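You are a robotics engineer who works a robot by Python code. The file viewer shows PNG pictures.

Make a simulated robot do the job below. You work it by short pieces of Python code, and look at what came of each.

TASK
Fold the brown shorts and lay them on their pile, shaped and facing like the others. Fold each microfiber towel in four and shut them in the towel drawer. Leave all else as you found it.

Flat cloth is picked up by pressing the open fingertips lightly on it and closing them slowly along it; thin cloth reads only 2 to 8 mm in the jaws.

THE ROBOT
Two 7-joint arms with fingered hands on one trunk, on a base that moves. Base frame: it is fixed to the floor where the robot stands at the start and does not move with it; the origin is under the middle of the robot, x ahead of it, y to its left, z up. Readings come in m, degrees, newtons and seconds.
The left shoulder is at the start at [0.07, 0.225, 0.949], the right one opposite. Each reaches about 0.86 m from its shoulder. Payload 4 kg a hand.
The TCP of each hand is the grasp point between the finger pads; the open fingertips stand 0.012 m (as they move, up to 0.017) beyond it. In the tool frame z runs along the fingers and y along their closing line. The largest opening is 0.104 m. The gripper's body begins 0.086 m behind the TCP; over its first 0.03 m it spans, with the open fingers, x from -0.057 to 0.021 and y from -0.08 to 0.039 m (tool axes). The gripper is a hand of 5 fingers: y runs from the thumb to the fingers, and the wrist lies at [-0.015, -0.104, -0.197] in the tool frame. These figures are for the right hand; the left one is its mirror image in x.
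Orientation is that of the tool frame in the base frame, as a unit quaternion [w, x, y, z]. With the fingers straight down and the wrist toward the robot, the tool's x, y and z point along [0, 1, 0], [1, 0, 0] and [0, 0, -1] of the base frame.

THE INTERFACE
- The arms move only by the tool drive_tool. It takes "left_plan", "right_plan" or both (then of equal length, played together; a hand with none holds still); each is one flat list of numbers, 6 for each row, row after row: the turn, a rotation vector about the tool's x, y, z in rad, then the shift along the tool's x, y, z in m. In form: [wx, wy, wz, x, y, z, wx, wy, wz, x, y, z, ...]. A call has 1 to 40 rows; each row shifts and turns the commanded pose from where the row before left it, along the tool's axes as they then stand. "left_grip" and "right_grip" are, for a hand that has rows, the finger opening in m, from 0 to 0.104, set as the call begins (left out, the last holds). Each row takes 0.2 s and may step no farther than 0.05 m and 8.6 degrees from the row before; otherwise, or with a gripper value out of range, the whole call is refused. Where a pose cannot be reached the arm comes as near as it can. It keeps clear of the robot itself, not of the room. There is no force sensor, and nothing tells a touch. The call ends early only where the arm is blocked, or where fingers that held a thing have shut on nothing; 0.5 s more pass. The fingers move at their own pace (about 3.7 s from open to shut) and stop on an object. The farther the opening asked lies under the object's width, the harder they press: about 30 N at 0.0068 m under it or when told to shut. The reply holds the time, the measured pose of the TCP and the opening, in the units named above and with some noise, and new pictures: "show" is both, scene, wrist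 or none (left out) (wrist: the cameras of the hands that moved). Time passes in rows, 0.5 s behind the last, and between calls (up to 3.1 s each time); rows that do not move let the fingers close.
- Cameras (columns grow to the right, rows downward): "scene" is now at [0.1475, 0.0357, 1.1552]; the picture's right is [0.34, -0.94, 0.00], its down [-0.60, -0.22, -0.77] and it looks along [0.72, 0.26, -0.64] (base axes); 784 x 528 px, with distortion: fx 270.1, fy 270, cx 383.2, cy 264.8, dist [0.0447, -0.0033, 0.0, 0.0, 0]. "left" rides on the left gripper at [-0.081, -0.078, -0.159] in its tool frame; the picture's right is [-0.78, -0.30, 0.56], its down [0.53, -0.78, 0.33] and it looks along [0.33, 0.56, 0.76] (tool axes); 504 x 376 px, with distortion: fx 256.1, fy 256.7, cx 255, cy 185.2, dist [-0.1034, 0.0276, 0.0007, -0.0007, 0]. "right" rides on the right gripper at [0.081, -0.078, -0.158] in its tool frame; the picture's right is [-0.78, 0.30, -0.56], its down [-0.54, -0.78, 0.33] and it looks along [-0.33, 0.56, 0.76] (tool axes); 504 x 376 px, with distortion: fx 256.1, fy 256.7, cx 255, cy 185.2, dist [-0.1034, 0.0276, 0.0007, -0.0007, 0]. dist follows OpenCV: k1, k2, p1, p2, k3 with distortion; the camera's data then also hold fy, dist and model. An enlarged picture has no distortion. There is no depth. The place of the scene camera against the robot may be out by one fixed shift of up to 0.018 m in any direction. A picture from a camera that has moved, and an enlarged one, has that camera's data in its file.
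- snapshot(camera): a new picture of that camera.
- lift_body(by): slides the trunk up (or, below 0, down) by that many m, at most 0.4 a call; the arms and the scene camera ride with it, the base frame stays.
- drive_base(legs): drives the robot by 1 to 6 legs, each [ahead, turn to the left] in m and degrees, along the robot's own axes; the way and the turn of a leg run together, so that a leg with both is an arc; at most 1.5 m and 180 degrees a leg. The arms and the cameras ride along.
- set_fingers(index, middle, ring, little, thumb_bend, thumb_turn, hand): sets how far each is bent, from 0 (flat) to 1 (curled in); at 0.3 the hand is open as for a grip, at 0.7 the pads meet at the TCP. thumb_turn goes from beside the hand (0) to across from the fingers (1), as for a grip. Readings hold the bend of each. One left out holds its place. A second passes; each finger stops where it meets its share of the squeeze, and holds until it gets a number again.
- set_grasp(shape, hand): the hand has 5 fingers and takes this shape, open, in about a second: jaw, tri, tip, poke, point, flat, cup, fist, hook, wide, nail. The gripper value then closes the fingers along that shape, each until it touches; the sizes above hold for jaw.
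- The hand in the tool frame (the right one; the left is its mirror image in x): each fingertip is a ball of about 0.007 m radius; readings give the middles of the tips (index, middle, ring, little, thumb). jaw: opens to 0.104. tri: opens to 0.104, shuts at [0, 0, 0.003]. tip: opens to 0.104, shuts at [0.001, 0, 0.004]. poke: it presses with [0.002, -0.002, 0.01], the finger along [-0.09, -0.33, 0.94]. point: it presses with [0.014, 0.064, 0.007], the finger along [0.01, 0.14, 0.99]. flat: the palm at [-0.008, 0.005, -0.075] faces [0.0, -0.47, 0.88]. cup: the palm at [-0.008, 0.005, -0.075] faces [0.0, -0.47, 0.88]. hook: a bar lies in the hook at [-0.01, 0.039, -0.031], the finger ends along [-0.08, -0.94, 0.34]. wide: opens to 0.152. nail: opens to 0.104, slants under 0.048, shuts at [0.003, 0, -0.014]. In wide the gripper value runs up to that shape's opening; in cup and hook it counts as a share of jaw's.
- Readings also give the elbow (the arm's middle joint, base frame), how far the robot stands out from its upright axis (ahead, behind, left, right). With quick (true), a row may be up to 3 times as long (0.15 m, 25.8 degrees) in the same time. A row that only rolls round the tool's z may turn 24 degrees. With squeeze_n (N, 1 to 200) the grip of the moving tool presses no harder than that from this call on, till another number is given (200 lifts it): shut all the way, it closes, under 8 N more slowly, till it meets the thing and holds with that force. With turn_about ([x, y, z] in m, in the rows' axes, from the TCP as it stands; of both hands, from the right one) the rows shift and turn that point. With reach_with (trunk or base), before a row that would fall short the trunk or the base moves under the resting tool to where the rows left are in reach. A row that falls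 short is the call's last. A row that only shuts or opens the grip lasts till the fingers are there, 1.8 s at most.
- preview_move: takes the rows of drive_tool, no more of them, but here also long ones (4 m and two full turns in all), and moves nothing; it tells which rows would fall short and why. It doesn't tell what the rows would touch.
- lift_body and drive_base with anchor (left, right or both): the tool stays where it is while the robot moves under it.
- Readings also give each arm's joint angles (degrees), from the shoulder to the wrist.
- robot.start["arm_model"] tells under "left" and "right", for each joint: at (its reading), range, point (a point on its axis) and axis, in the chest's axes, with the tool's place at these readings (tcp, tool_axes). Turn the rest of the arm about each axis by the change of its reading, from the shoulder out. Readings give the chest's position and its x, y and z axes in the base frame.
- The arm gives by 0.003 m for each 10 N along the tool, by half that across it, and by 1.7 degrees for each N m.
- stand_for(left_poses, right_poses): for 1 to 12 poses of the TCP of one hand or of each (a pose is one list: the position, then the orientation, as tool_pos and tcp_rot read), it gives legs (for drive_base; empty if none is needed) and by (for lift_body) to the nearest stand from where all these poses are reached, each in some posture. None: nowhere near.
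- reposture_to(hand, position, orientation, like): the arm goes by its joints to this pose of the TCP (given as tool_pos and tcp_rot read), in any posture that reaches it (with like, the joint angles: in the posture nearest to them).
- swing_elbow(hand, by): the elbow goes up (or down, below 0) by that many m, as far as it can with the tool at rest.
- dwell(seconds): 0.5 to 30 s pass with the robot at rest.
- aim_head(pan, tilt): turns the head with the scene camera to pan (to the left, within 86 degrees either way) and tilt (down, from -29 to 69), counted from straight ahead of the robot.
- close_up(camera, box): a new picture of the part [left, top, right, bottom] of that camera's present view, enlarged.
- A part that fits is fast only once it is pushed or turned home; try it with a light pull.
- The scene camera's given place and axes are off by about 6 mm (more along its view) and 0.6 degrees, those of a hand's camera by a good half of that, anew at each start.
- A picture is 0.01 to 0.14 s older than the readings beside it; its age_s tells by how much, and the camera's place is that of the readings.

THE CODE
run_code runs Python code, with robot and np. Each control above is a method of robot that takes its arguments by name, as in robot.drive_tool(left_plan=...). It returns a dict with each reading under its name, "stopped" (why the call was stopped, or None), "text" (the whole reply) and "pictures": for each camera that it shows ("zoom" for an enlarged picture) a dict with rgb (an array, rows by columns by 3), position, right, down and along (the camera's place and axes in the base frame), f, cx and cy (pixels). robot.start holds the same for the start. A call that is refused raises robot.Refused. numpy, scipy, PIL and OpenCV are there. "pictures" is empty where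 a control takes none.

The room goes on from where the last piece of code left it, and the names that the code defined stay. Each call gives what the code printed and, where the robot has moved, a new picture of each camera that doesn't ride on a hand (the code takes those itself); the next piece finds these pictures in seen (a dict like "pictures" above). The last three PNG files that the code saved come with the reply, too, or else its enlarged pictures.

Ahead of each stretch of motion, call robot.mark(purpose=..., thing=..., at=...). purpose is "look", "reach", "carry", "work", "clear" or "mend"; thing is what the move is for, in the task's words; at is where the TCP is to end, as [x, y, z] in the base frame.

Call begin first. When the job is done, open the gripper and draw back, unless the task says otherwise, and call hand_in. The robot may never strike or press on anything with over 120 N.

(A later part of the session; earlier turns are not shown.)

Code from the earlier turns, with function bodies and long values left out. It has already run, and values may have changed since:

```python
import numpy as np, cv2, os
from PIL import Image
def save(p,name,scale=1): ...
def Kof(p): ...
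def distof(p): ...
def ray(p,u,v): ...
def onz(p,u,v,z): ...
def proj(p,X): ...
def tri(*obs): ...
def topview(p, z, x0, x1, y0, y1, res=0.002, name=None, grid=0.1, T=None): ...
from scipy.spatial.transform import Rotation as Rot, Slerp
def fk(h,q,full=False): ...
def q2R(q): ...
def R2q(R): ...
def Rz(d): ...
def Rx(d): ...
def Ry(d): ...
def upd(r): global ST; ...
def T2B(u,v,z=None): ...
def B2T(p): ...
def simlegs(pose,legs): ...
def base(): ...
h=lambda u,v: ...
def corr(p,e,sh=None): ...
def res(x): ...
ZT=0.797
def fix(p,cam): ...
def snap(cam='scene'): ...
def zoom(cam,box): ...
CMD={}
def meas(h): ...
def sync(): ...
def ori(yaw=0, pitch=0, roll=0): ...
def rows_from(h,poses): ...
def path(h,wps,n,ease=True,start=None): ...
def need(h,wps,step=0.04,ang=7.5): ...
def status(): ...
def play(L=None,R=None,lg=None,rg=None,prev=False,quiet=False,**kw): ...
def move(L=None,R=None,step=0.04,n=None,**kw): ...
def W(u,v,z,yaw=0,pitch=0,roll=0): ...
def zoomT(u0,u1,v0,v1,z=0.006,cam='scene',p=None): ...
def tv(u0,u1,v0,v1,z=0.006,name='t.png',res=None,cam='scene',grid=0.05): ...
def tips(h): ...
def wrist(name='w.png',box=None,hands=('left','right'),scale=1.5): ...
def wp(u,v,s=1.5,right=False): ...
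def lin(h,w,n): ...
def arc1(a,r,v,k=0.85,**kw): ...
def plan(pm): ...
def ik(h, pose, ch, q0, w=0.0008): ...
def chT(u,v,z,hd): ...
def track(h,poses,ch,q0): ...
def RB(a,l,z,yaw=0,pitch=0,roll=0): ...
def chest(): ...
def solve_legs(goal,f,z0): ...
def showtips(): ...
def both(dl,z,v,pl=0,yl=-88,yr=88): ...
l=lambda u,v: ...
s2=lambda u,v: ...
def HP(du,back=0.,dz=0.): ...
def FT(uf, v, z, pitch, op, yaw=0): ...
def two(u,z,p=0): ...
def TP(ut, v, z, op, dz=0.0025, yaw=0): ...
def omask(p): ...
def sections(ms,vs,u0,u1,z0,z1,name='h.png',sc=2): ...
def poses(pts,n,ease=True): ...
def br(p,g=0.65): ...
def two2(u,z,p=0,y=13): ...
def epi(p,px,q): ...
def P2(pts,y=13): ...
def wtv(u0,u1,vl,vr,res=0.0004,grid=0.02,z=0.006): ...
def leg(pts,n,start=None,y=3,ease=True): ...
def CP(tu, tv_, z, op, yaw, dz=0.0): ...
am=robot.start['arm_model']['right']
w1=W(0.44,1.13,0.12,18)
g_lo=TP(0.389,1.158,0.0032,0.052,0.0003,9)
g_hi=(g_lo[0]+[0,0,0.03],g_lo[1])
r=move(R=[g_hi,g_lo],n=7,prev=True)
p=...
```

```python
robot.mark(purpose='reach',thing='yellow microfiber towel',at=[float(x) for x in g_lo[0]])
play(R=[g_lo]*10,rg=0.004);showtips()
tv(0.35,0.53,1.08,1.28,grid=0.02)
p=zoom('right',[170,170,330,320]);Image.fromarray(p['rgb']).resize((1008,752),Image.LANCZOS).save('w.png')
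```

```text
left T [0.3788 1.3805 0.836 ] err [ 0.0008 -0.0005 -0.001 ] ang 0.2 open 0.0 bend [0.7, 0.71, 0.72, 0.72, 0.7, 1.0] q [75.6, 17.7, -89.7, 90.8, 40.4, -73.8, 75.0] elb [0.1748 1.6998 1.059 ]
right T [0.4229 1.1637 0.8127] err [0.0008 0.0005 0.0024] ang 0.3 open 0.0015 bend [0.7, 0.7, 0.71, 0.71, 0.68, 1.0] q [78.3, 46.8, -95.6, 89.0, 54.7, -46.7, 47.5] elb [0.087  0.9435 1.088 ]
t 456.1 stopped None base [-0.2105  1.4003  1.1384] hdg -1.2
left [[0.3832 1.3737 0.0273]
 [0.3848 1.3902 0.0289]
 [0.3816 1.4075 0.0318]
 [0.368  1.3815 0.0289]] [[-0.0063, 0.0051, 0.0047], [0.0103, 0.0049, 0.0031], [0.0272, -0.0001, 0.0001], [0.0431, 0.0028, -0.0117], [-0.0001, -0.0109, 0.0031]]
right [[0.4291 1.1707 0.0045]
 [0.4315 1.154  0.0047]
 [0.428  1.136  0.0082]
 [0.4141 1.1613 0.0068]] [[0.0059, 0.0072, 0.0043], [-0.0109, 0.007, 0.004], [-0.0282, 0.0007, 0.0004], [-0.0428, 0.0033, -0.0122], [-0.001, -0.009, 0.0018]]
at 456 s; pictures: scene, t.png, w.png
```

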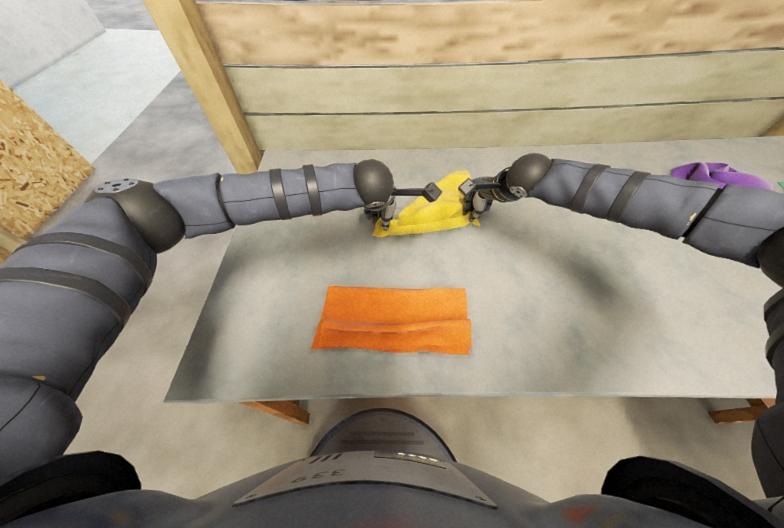

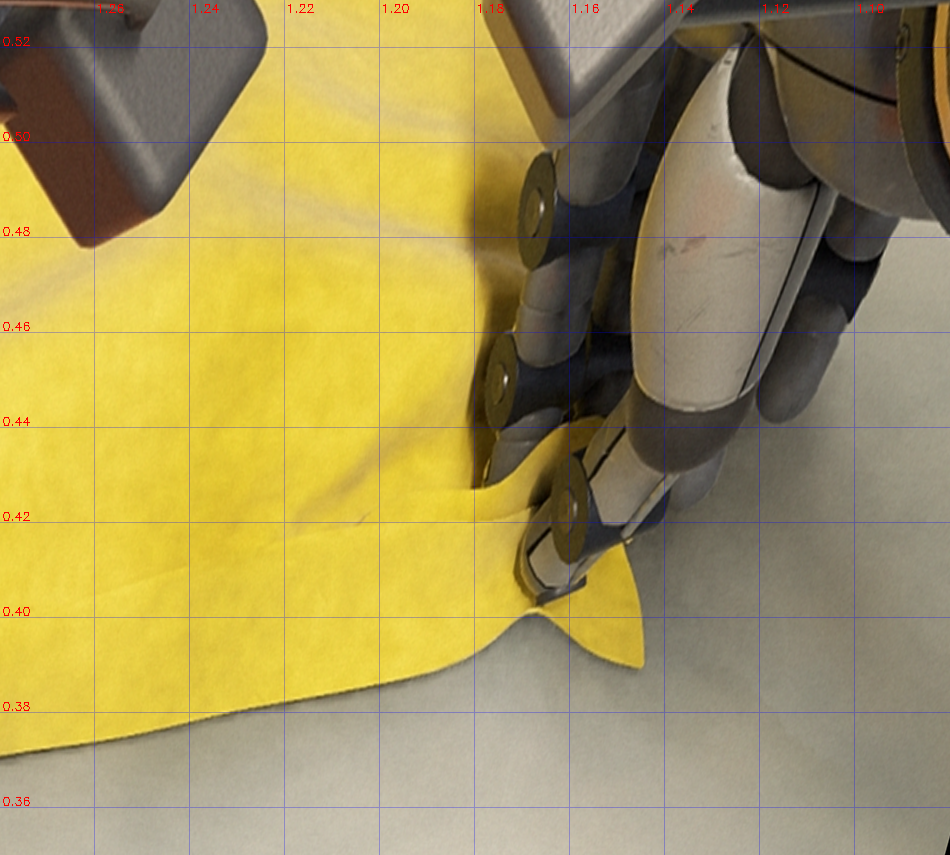

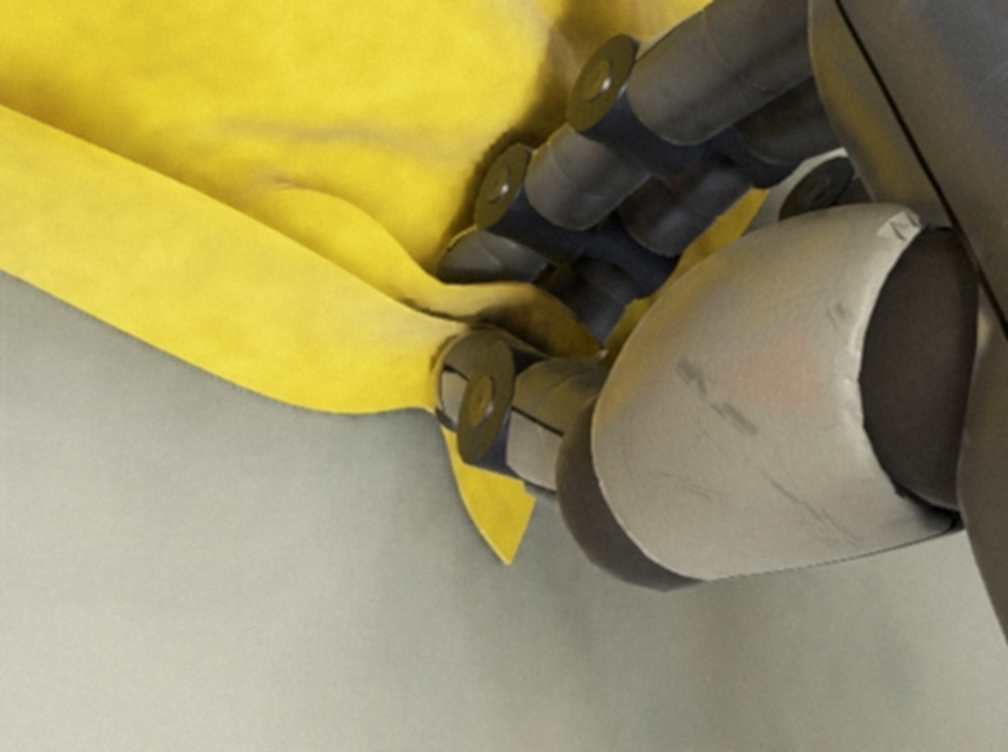

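```python
vL,vR=1.386,1.154
Lw,Rw=P2([(0.42,0.10,0)],7)
Lw=[W(0.385,1.382,0.055,-6)]+Lw;Rw=[W(0.422,1.161,0.045,9)]+Rw
r=move(L=Lw,R=Rw,n=8,prev=True)
if 'every row is in reach' in r['text']:
    robot.mark(purpose='mend',thing='yellow microfiber towel',at=[float(x) for x in Rw[-1][0]])
    move(L=Lw,R=Rw,n=8);showtips()
    wrist('w.png')
    p=zoom('scene',[350,130,520,250]);Image.fromarray(p['rgb']).save('s.png')
```

```text
every row is in reach
left fingertips at the last pose, as now bent (base frame): [[0.883, 1.38, 0.892], [0.883, 1.397, 0.893], [0.877, 1.414, 0.896], [0.879, 1.429, 0.908], [0.867, 1.386, 0.893]]
right fingertips at the last pose, as now bent (base frame): [[0.916, 1.164, 0.893], [0.92, 1.148, 0.893], [0.919, 1.13, 0.897], [0.926, 1.116, 0.909], [0.902, 1.154, 0.895]]
left T [0.4203 1.3856 0.8961] err [ 0.0003 -0.0004 -0.0009] ang 0.2 open 0.0 bend [0.7, 0.71, 0.72, 0.72, 0.7, 1.0] q [81.1, 16.6, -85.7, 83.9, 48.2, -73.4, 65.5] elb [0.1831 1.6945 1.092 ]
right T [0.4206 1.154  0.897 ] err [0.0006 0.     0.    ] ang 0.2 open 0.0015 bend [0.69, 0.7, 0.71, 0.71, 0.68, 1.0] q [85.4, 50.0, -91.4, 93.7, 61.8, -56.4, 44.5] elb [0.0791 0.9305 1.121 ]
t 458.7 stopped None base [-0.21    1.4     1.1399] hdg -1.2
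left [[0.4246 1.3787 0.0874]
 [0.4264 1.3952 0.089 ]
 [0.4235 1.4126 0.0919]
 [0.4095 1.3869 0.089 ]] [[-0.0063, 0.0051, 0.0047], [0.0103, 0.0049, 0.0031], [0.0272, -0.0001, 0.0001], [0.0431, 0.0028, -0.0117], [-0.0001, -0.0109, 0.0031]]
right [[0.427  1.1608 0.0887]
 [0.4288 1.1441 0.089 ]
 [0.4247 1.1261 0.0925]
 [0.4117 1.1523 0.0897]] [[0.0059, 0.0072, 0.0043], [-0.0109, 0.007, 0.004], [-0.0282, 0.0007, 0.0004], [-0.0428, 0.0033, -0.0122], [-0.0006, -0.009, 0.0033]]
at 459 s; pictures: scene, w.png, s.png
```

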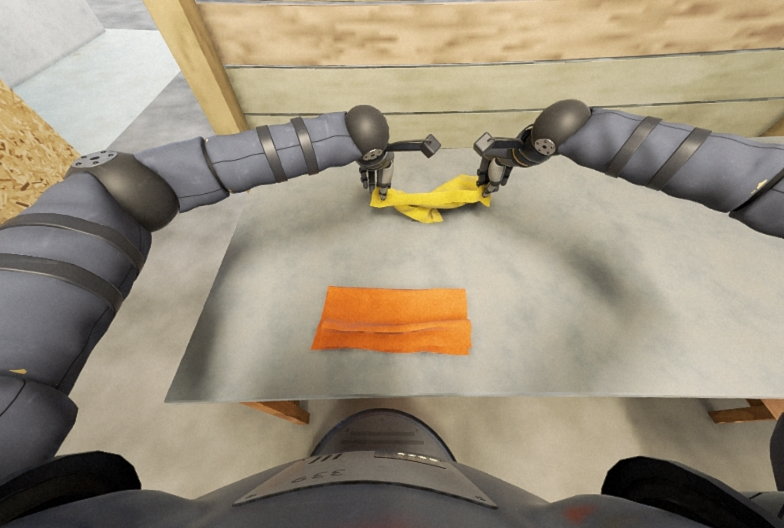

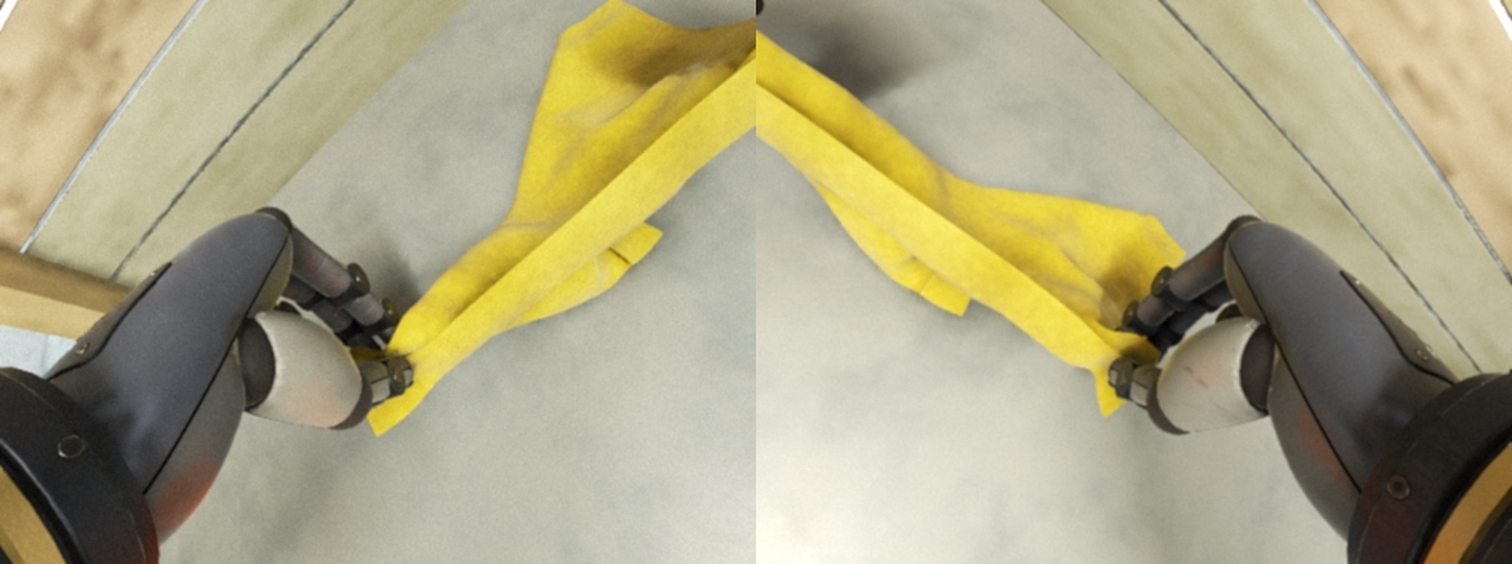

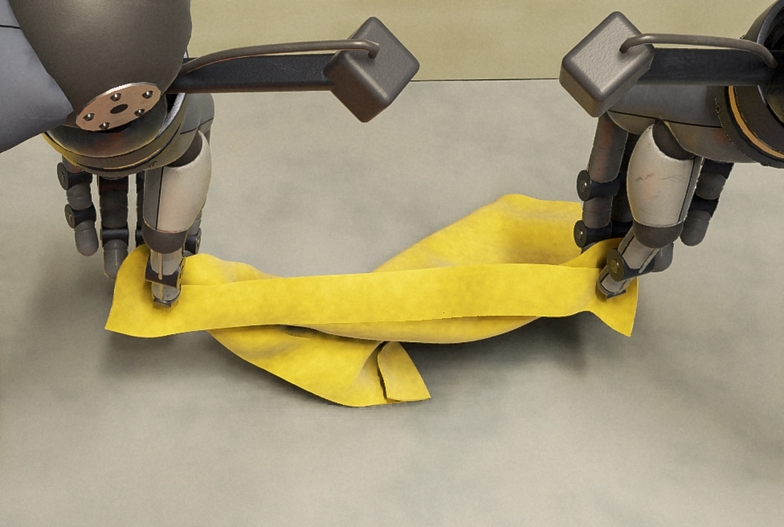

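```python
Lp,Rp=leg([(0.41,0.21,0),(0.36,0.30,0),(0.30,0.32,0)],16,y=7)
r=play(Lp,Rp,prev=True)
if 'every row is in reach' in r['text']:
    robot.mark(purpose='work',thing='yellow microfiber towel',at=[float(x) for x in Rp[-1][0]])
    play(Lp,Rp);showtips()
    wrist('w.png')
    p=zoom('scene',[330,60,570,280]);Image.fromarray(p['rgb']).save('s.png')
```

```text
every row is in reach
left fingertips at the last pose, as now bent (base frame): [[0.764, 1.364, 1.112], [0.764, 1.381, 1.113], [0.758, 1.398, 1.116], [0.76, 1.413, 1.128], [0.748, 1.369, 1.113]]
right fingertips at the last pose, as now bent (base frame): [[0.797, 1.147, 1.113], [0.801, 1.131, 1.113], [0.8, 1.113, 1.117], [0.807, 1.099, 1.129], [0.783, 1.137, 1.114]]
left T [0.3006 1.3867 1.1158] err [ 0.0006  0.0007 -0.0012] ang 0.4 open 0.0 bend [0.7, 0.71, 0.72, 0.72, 0.7, 1.0] q [101.6, 18.8, -71.7, 102.7, 69.1, -100.0, 72.8] elb [0.1759 1.7077 1.209 ]
right T [0.3    1.1538 1.1163] err [-0.     -0.0002 -0.0007] ang 0.1 open 0.0015 bend [0.69, 0.7, 0.71, 0.71, 0.68, 1.0] q [109.4, 60.0, -80.6, 113.0, 82.8, -84.2, 46.0] elb [0.0215 0.8954 1.202 ]
t 462.5 stopped None base [-0.2098  1.4     1.1387] hdg -1.2
left [[0.3049 1.3798 0.3072]
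 [0.3068 1.3963 0.3087]
 [0.3039 1.4137 0.3115]
 [0.2898 1.3879 0.3087]] [[-0.0063, 0.0051, 0.0047], [0.0103, 0.0049, 0.0031], [0.0272, -0.0001, 0.0001], [0.0431, 0.0028, -0.0117], [-0.0001, -0.0109, 0.0031]]
right [[0.3064 1.1606 0.308 ]
 [0.3083 1.1439 0.3083]
 [0.3041 1.1259 0.3119]
 [0.2911 1.1521 0.309 ]] [[0.0059, 0.0072, 0.0043], [-0.0109, 0.007, 0.004], [-0.0282, 0.0007, 0.0004], [-0.0423, 0.0038, -0.0119], [-0.0006, -0.009, 0.0033]]
at 464 s; pictures: scene, w.png, s.png
```

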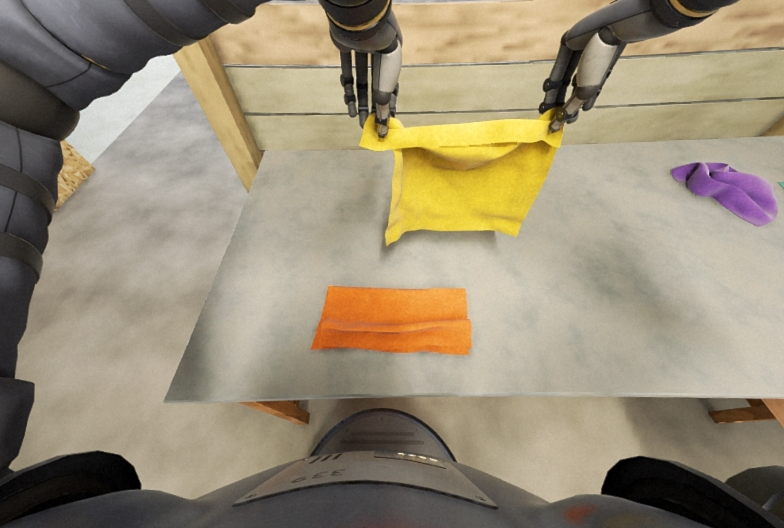

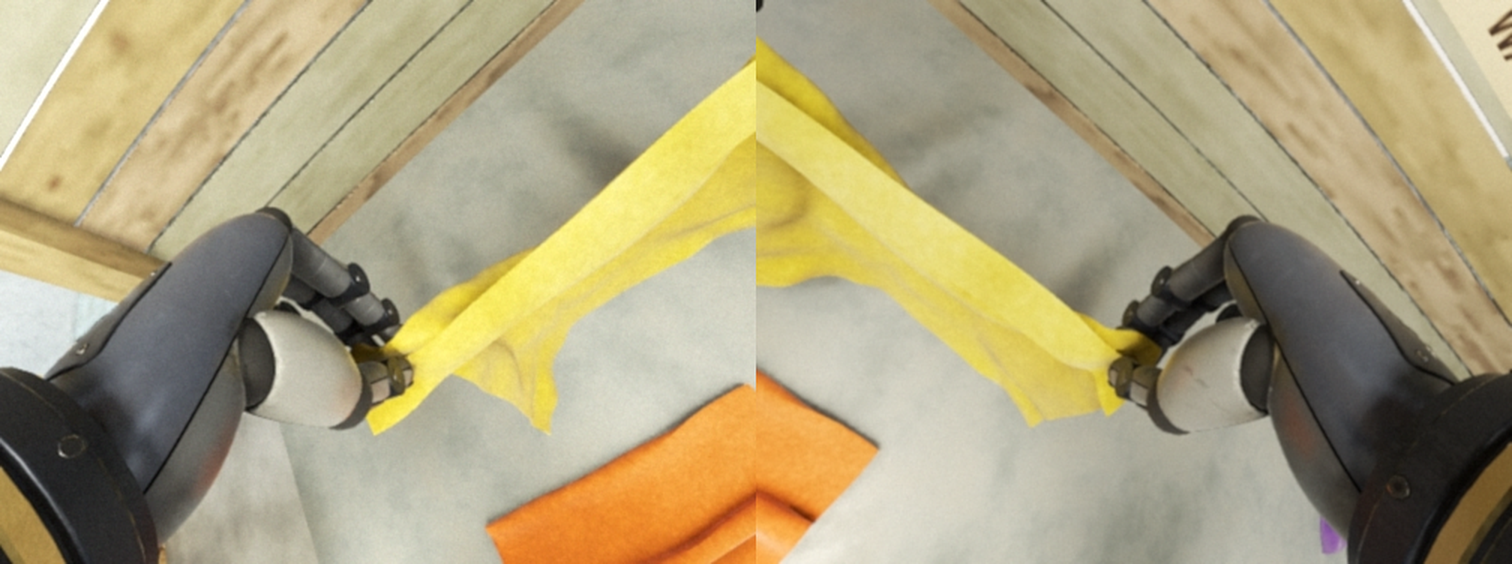

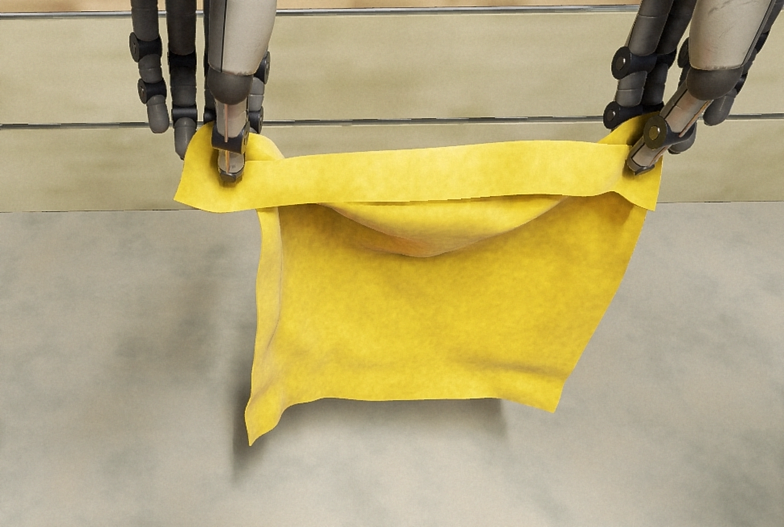

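```python
ps=zoom('scene',[370,190,540,260]);pl=zoom('left',[270,200,420,310]);pr=zoom('right',[120,200,270,310])
Image.fromarray(ps['rgb']).save('s.png')
Image.fromarray(np.hstack([pl['rgb'],pr['rgb']])).resize((2016,752),Image.LANCZOS).save('w.png')
pl0=snap('left');pr0=snap('right')
Image.fromarray(np.hstack([pl0['rgb'],pr0['rgb']])).resize((2016,752),Image.LANCZOS).save('t.png')
```

```text
at 465 s; pictures: s.png
```

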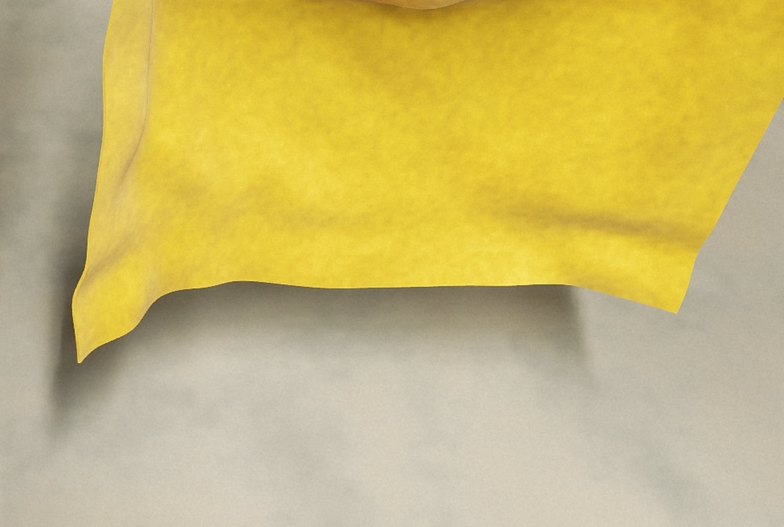

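View /tmp/w.png

```text
The path /tmp/w.png does not exist. Please provide a valid path.
```

```python
import os;print(os.getcwd())
ps=zoom('scene',[370,190,540,260]);pl=zoom('left',[270,200,420,310]);pr=zoom('right',[120,200,270,310])
Image.fromarray(ps['rgb']).save('s.png')
Image.fromarray(np.hstack([pl['rgb'],pr['rgb']])).resize((1512,564),Image.LANCZOS).save('w.png')
```

```text
/workdir/runs/start0
at 465 s; pictures: s.png, w.png
```

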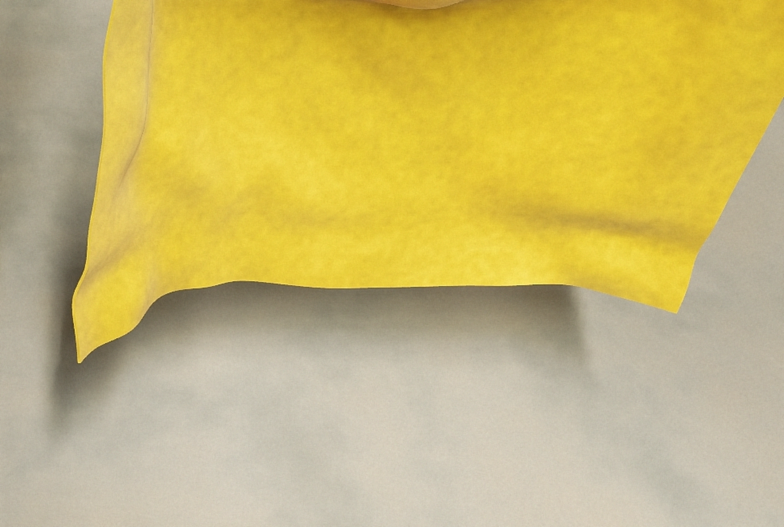

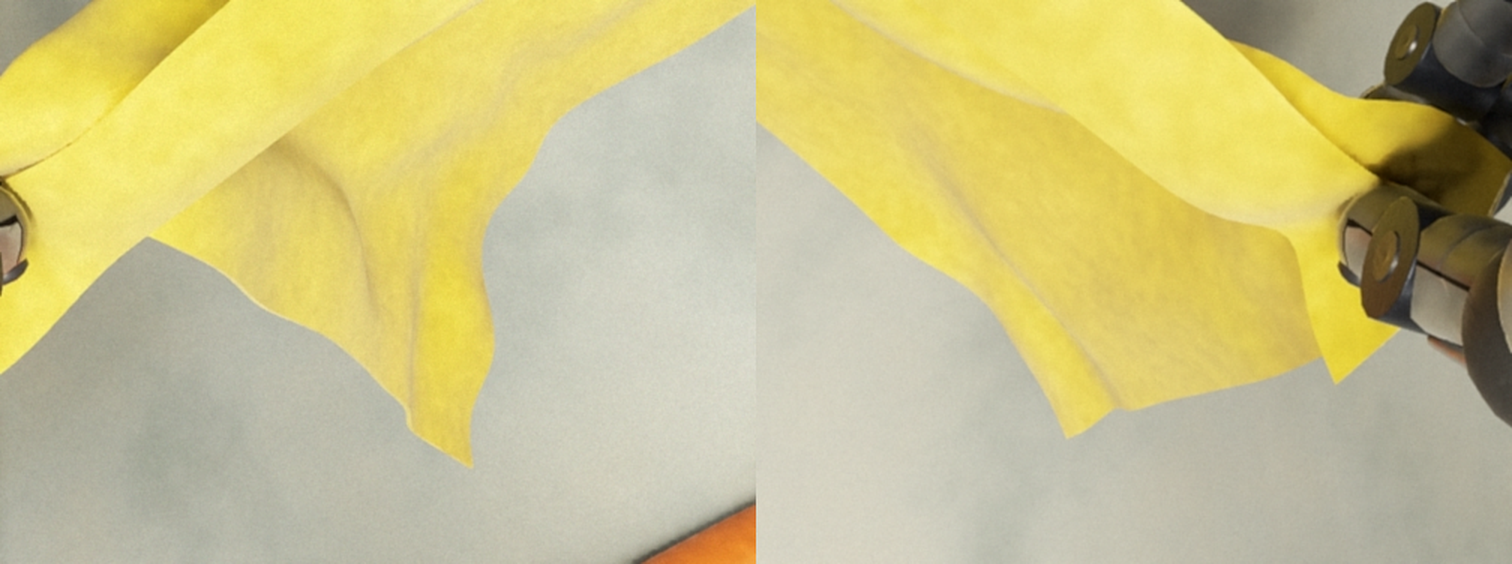

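```python
def T3(*o):
    X,e=tri(*o);return (B2T(X)-[0,0,ZT]).round(4),np.round(e,4)
print('LL',T3((ps,79,362),(pl,472/1.5,467/1.5)))
print('LR',T3((ps,678,312),(pr,(1067-756)/1.5,437/1.5)))
print('L bend',T3((ps,160,296),(pl,487/1.5,235/1.5)))
print('L bend2',T3((ps,238,281),(pl,575/1.5,105/1.5)))
print('R bend',T3((ps,570,285),(pr,(985-756)/1.5,300/1.5)))
print('left edge kink',T3((ps,73,298),(pl,409/1.5,425/1.5)))
```

```text
LL (array([0.2452, 1.3829, 0.1073]), array([0.0008, 0.0008]))
LR (array([0.2813, 1.1187, 0.0935]), array([0.0009, 0.0009]))
L bend (array([0.2945, 1.3448, 0.0921]), array([0.0018, 0.0018]))
L bend2 (array([0.3145, 1.3043, 0.0792]), array([0.0043, 0.0043]))
R bend (array([0.3011, 1.1606, 0.0899]), array([0.0006, 0.0006]))
left edge kink (array([0.2579, 1.3855, 0.1328]), array([0.0005, 0.0005]))
at 465 s; pictures: none, as the robot has not moved
```

```python
Lp,Rp=leg([(0.287,0.255,0),(0.305,0.218,0),(0.35,0.195,0),(0.40,0.152,0),(0.435,0.118,0)],18,y=7)
r=play(Lp,Rp,prev=True)
if 'every row is in reach' in r['text']:
    robot.mark(purpose='work',thing='yellow microfiber towel',at=[float(x) for x in Rp[-1][0]])
    play(Lp,Rp)
    wrist('w.png')
    tv(0.2,0.56,1.06,1.48,grid=0.02)
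    p=zoom('scene',[350,130,520,280]);Image.fromarray(p['rgb']).save('s.png')
```

```text
every row is in reach
left fingertips at the last pose, as now bent (base frame): [[0.897, 1.383, 0.91], [0.897, 1.4, 0.911], [0.892, 1.417, 0.914], [0.893, 1.432, 0.926], [0.881, 1.389, 0.911]]
right fingertips at the last pose, as now bent (base frame): [[0.93, 1.166, 0.911], [0.935, 1.15, 0.911], [0.933, 1.132, 0.915], [0.94, 1.119, 0.927], [0.917, 1.156, 0.912]]
left T [0.4342 1.3861 0.9135] err [-0.0008  0.0001 -0.0015] ang 0.2 open 0.0 bend [0.7, 0.71, 0.72, 0.72, 0.7, 1.0] q [83.1, 15.6, -84.8, 80.6, 50.6, -73.2, 62.7] elb [0.1852 1.6881 1.102 ]
right T [0.4343 1.1536 0.9147] err [-0.0007 -0.0004 -0.0003] ang 0.2 open 0.0015 bend [0.69, 0.7, 0.71, 0.71, 0.68, 1.0] q [88.0, 48.3, -91.8, 90.4, 65.1, -57.0, 41.8] elb [0.086  0.9366 1.13  ]
t 469.3 stopped None base [-0.2101  1.4001  1.1388] hdg -1.2
at 469 s; pictures: scene, w.png, t.png, s.png
```

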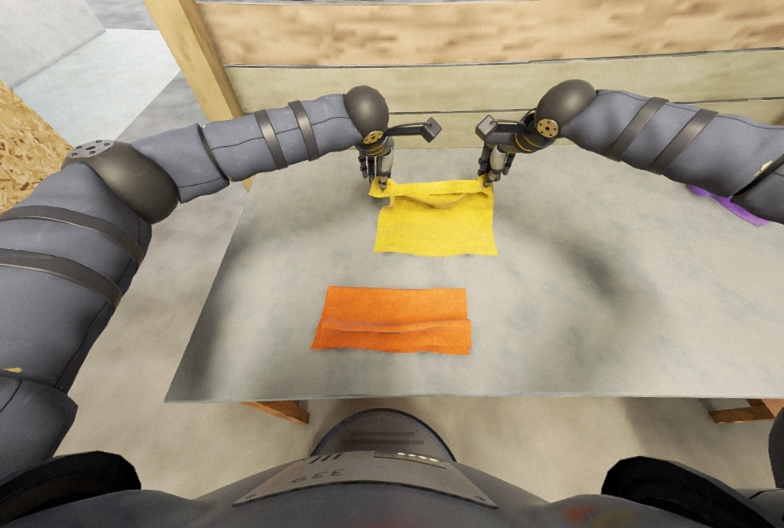

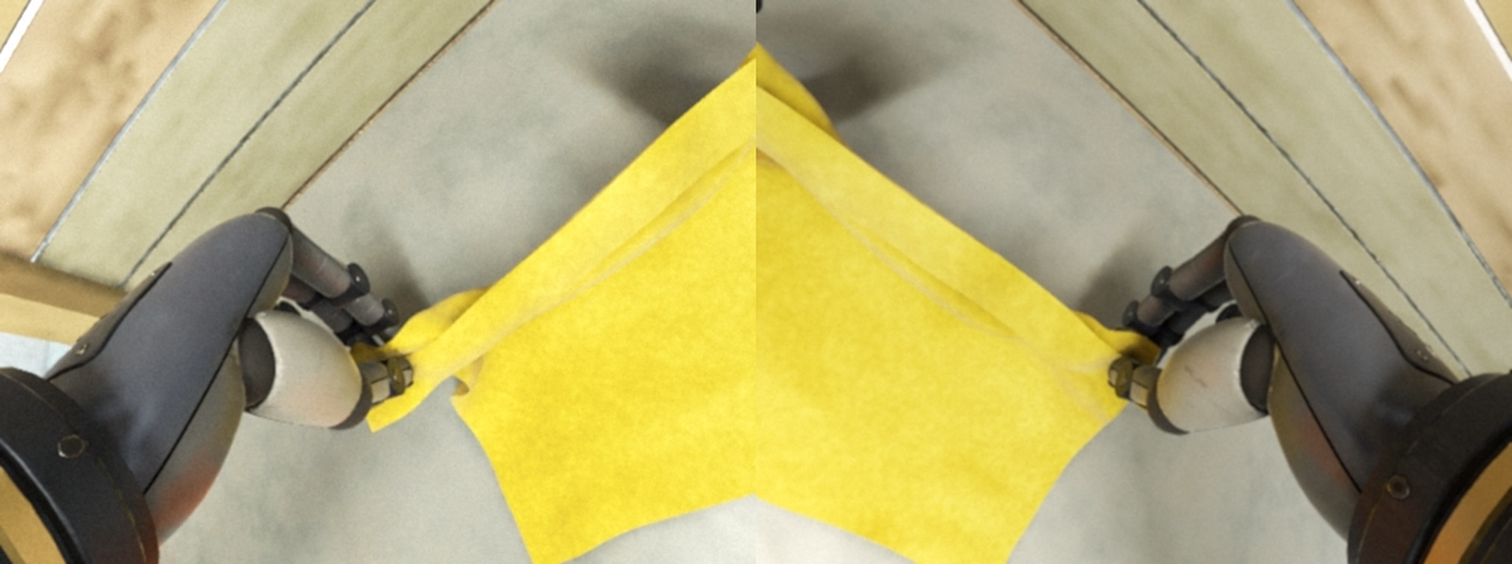

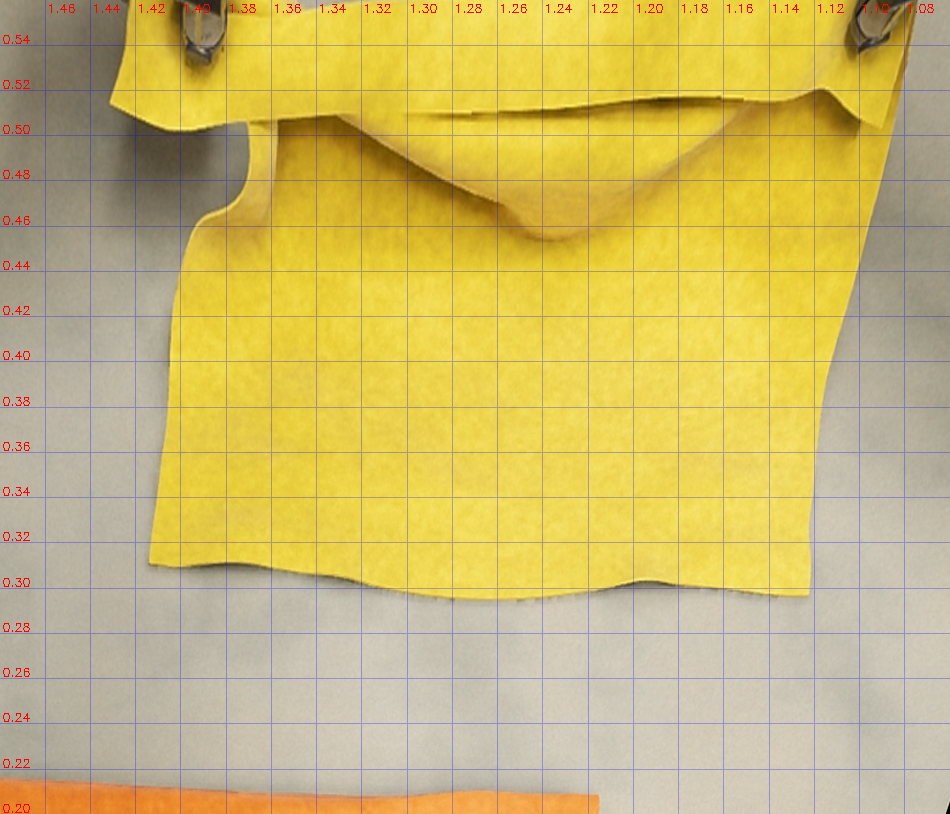

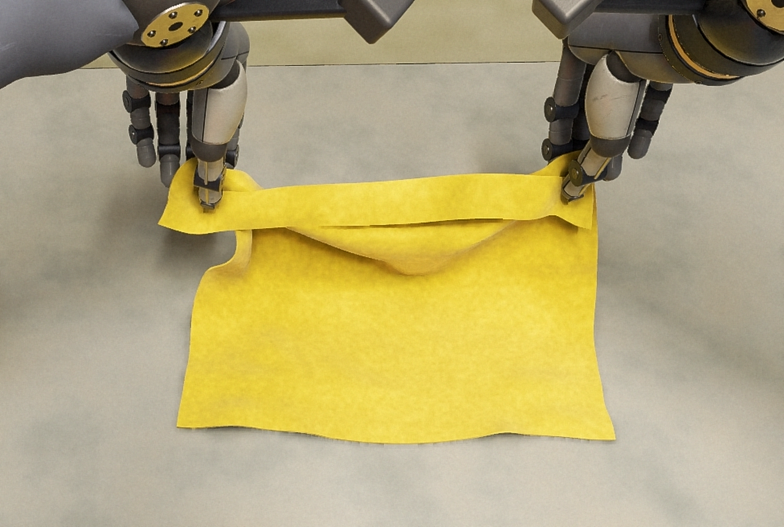

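```python
def LR(u,z,du=0,p=0,y=7,dv=0): return W(u+du,vL,z,-y,p),W(u-du,vR+dv,z,y,p)
def legs(pts,n,start=None,ease=True):
    ws=[LR(*p) for p in pts]
    return path('left',[w[0] for w in ws],n,ease,start and start[0]),path('right',[w[1] for w in ws],n,ease,start and start[1])
L1,R1=legs([(0.463,0.090,0.003)],4)
L2,R2=legs([(0.43,0.080,0.004),(0.39,0.058,0.005),(0.35,0.036,0.006)],12,start=(L1[-1],R1[-1]))
r=play(L1+L2,R1+R2,prev=True)
if 'every row is in reach' in r['text']:
    robot.mark(purpose='work',thing='yellow microfiber towel',at=[float(x) for x in R2[-1][0]])
    play(L1+L2,R1+R2)
    wrist('w.png')
    tv(0.24,0.52,1.08,1.46,grid=0.02)
    p=zoom('scene',[350,170,520,280]);Image.fromarray(p['rgb']).save('s.png')
```

```text
every row is in reach
left fingertips at the last pose, as now bent (base frame): [[0.819, 1.371, 0.828], [0.819, 1.388, 0.829], [0.813, 1.405, 0.832], [0.815, 1.42, 0.844], [0.803, 1.377, 0.829]]
right fingertips at the last pose, as now bent (base frame): [[0.84, 1.153, 0.829], [0.845, 1.137, 0.829], [0.843, 1.119, 0.833], [0.85, 1.106, 0.845], [0.826, 1.143, 0.83]]
left T [0.3556 1.3866 0.8314] err [-0.0004  0.0006 -0.0016] ang 0.2 open 0.0 bend [0.7, 0.71, 0.72, 0.72, 0.7, 1.0] q [74.9, 20.0, -90.8, 96.5, 39.2, -75.1, 77.3] elb [0.1707 1.7135 1.057 ]
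right T [0.3432 1.1538 0.8329] err [-0.0008 -0.0002 -0.0001] ang 0.2 open 0.0015 bend [0.69, 0.7, 0.71, 0.71, 0.68, 1.0] q [78.3, 58.2, -95.2, 109.3, 47.6, -53.9, 58.0] elb [0.0385 0.901  1.099 ]
t 473.0 stopped None base [-0.2101  1.4     1.1394] hdg -1.2
at 473 s; pictures: scene, w.png, t.png, s.png
```

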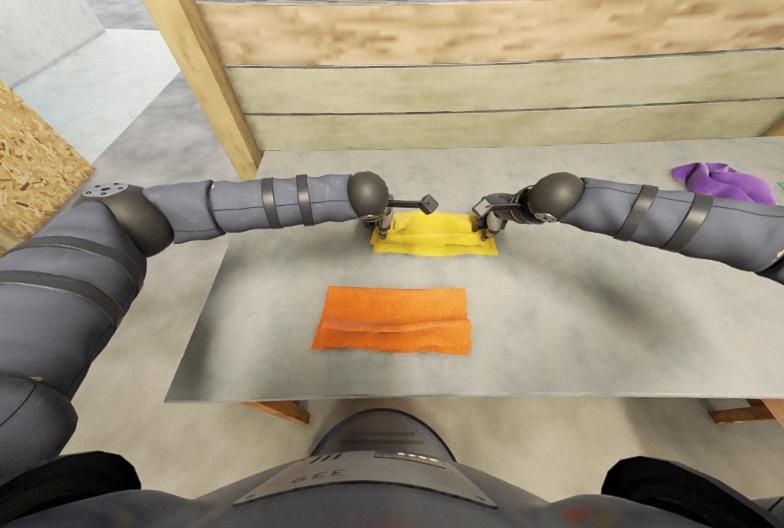

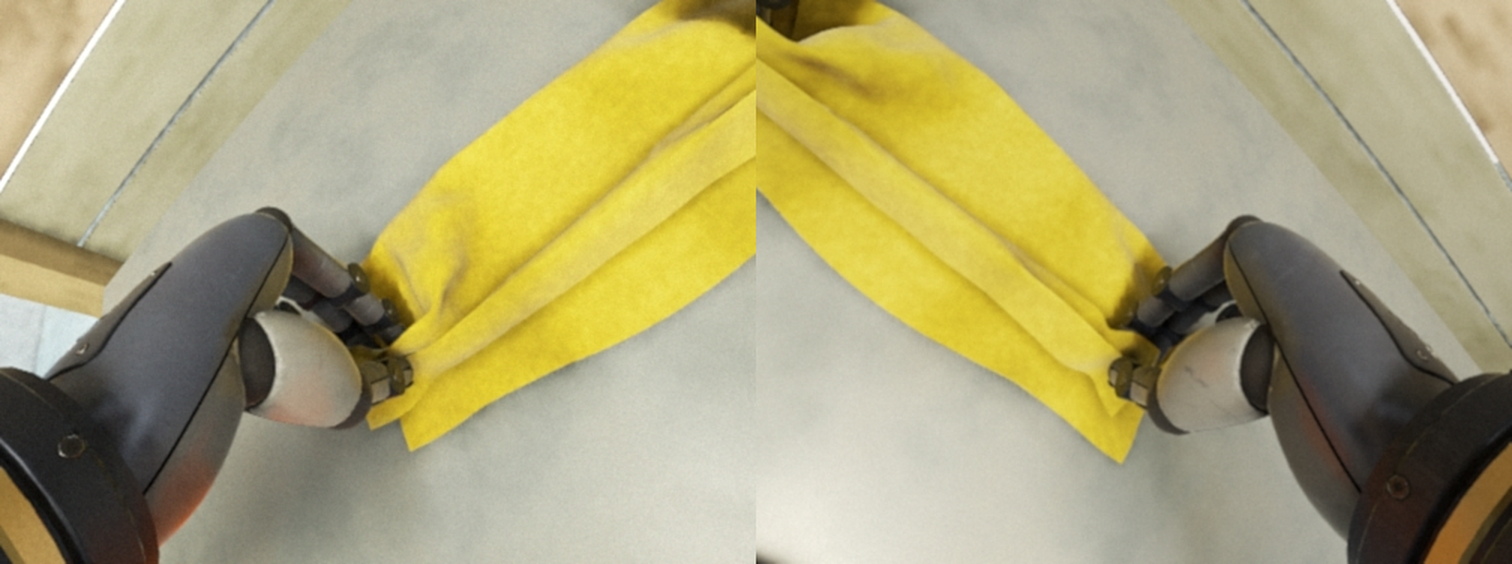

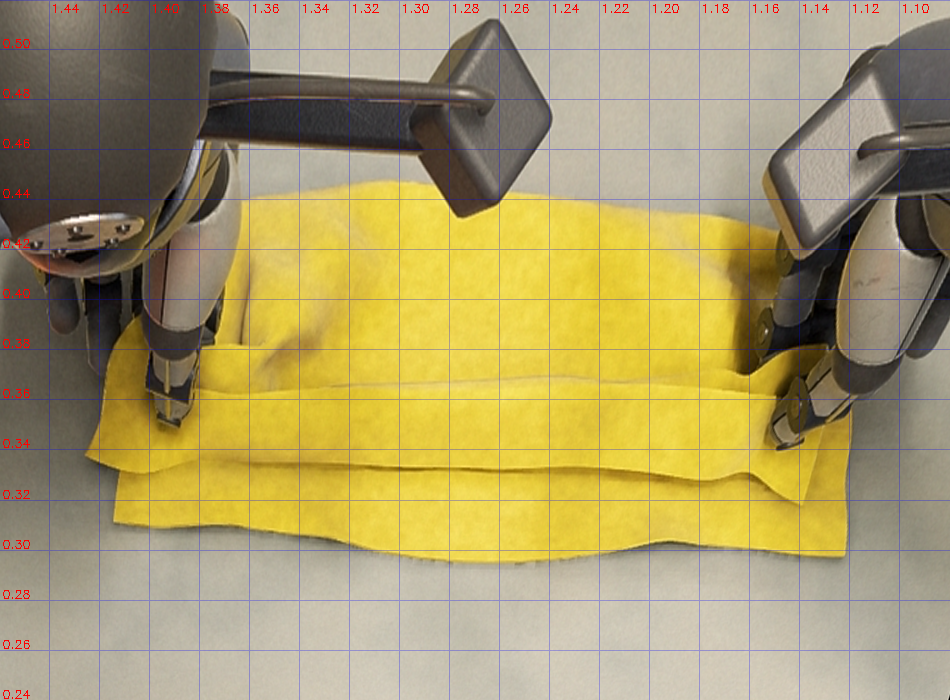

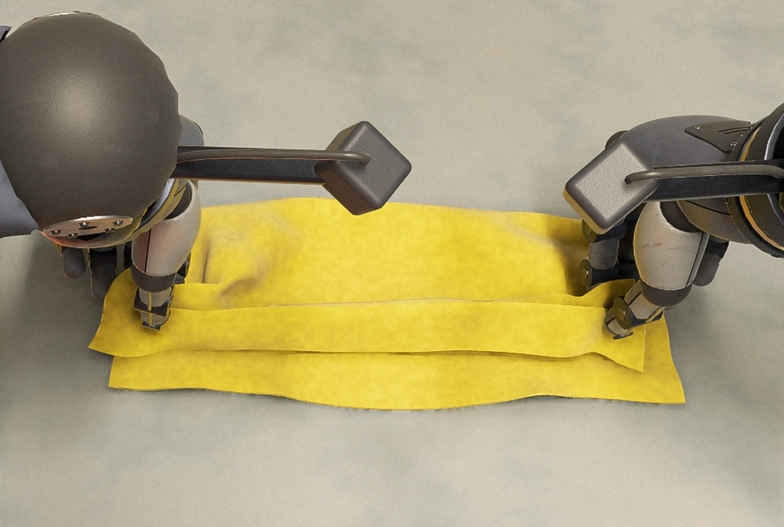

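```python
Lg=W(0.346,1.384,0.0165,-5,0.0);Rg=W(0.331,1.149,0.016,5,0.0)
r=move(L=[W(0.349,1.385,0.025,-6),Lg],R=[W(0.335,1.151,0.025,6),Rg],n=5,prev=True)
if 'every row is in reach' in r['text']:
    move(L=[W(0.349,1.385,0.025,-6),Lg],R=[W(0.335,1.151,0.025,6),Rg],n=5);showtips()
    tv(0.24,0.52,1.08,1.46,grid=0.02)
    wtv(0.27,0.48,(1.27,1.45),(1.09,1.27),res=0.0003)
```

```text
every row is in reach
left fingertips at the last pose, as now bent (base frame): [[0.81, 1.368, 0.808], [0.809, 1.385, 0.809], [0.803, 1.402, 0.812], [0.804, 1.417, 0.824], [0.793, 1.373, 0.809]]
right fingertips at the last pose, as now bent (base frame): [[0.828, 1.146, 0.809], [0.832, 1.13, 0.809], [0.83, 1.112, 0.813], [0.836, 1.099, 0.825], [0.814, 1.137, 0.81]]
left T [0.3457 1.3838 0.8143] err [-0.0003 -0.0002  0.0008] ang 0.4 open 0.0 bend [0.7, 0.71, 0.72, 0.72, 0.7, 1.0] q [73.7, 19.1, -92.7, 96.9, 36.8, -76.1, 81.8] elb [0.17   1.7085 1.049 ]
right T [0.331  1.1494 0.8141] err [-0.      0.0004  0.0011] ang 0.3 open 0.0015 bend [0.69, 0.7, 0.71, 0.71, 0.68, 1.0] q [76.9, 59.1, -97.3, 110.8, 43.0, -53.4, 63.1] elb [0.0329 0.8978 1.094 ]
t 474.4 stopped None base [-0.2108  1.4003  1.1385] hdg -1.2
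left [[0.3502 1.377  0.0056]
 [0.3514 1.3936 0.0072]
 [0.3479 1.4109 0.01  ]
 [0.3348 1.3846 0.0072]] [[-0.0063, 0.0051, 0.0047], [0.0103, 0.0049, 0.0031], [0.0272, -0.0001, 0.0001], [0.0431, 0.0028, -0.0117], [-0.0001, -0.0109, 0.0031]]
right [[0.3376 1.156  0.0058]
 [0.3389 1.1392 0.0061]
 [0.3342 1.1214 0.0096]
 [0.3221 1.1481 0.0068]] [[0.0059, 0.0072, 0.0043], [-0.0109, 0.007, 0.004], [-0.0282, 0.0007, 0.0004], [-0.0423, 0.0038, -0.0119], [-0.0006, -0.009, 0.0033]]
at 475 s; pictures: scene, t.png, w.png
```

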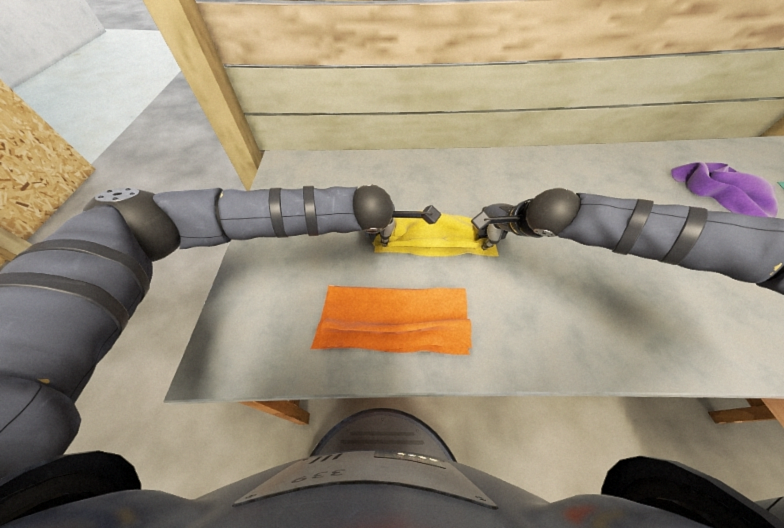

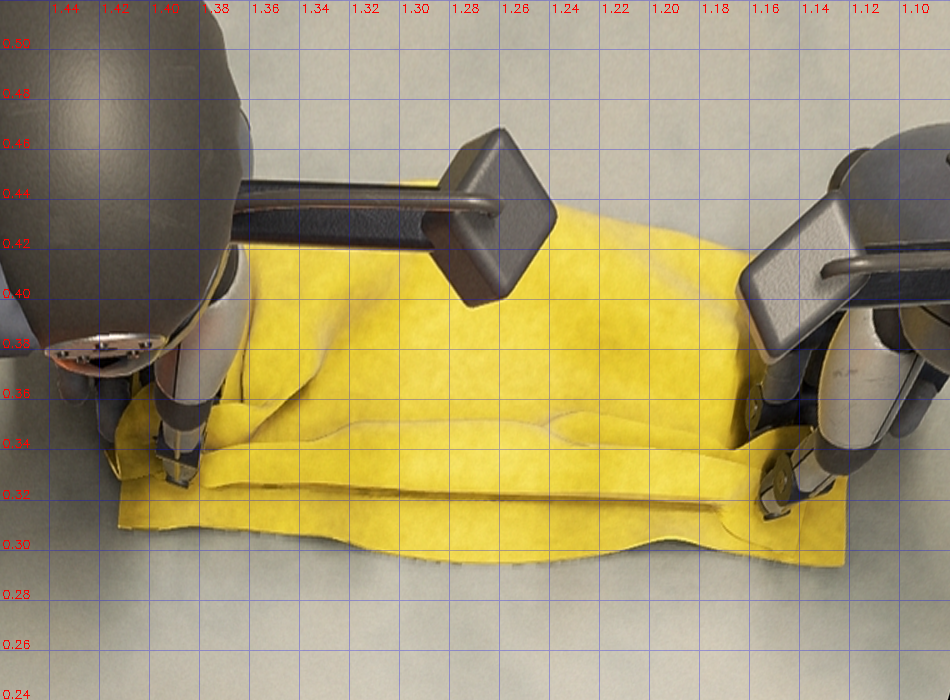

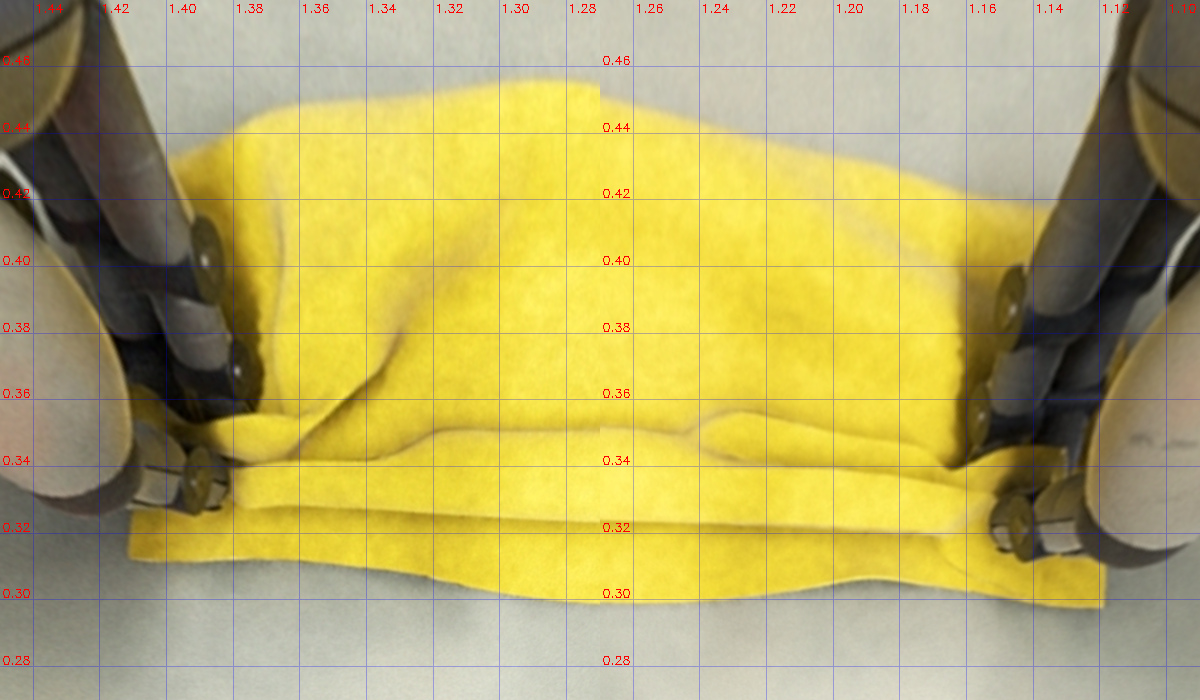

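```python
a=zoom('scene',[368,222,428,262]);b=zoom('scene',[445,222,505,262])
Image.fromarray(np.hstack([a['rgb'],b['rgb']])).save('s.png')
wrist('w.png',box=[215,170,365,290])
p=zoom('scene',[360,200,510,270]);Image.fromarray(p['rgb']).save('t.png')
```

```text
at 475 s; pictures: s.png, w.png, t.png
```

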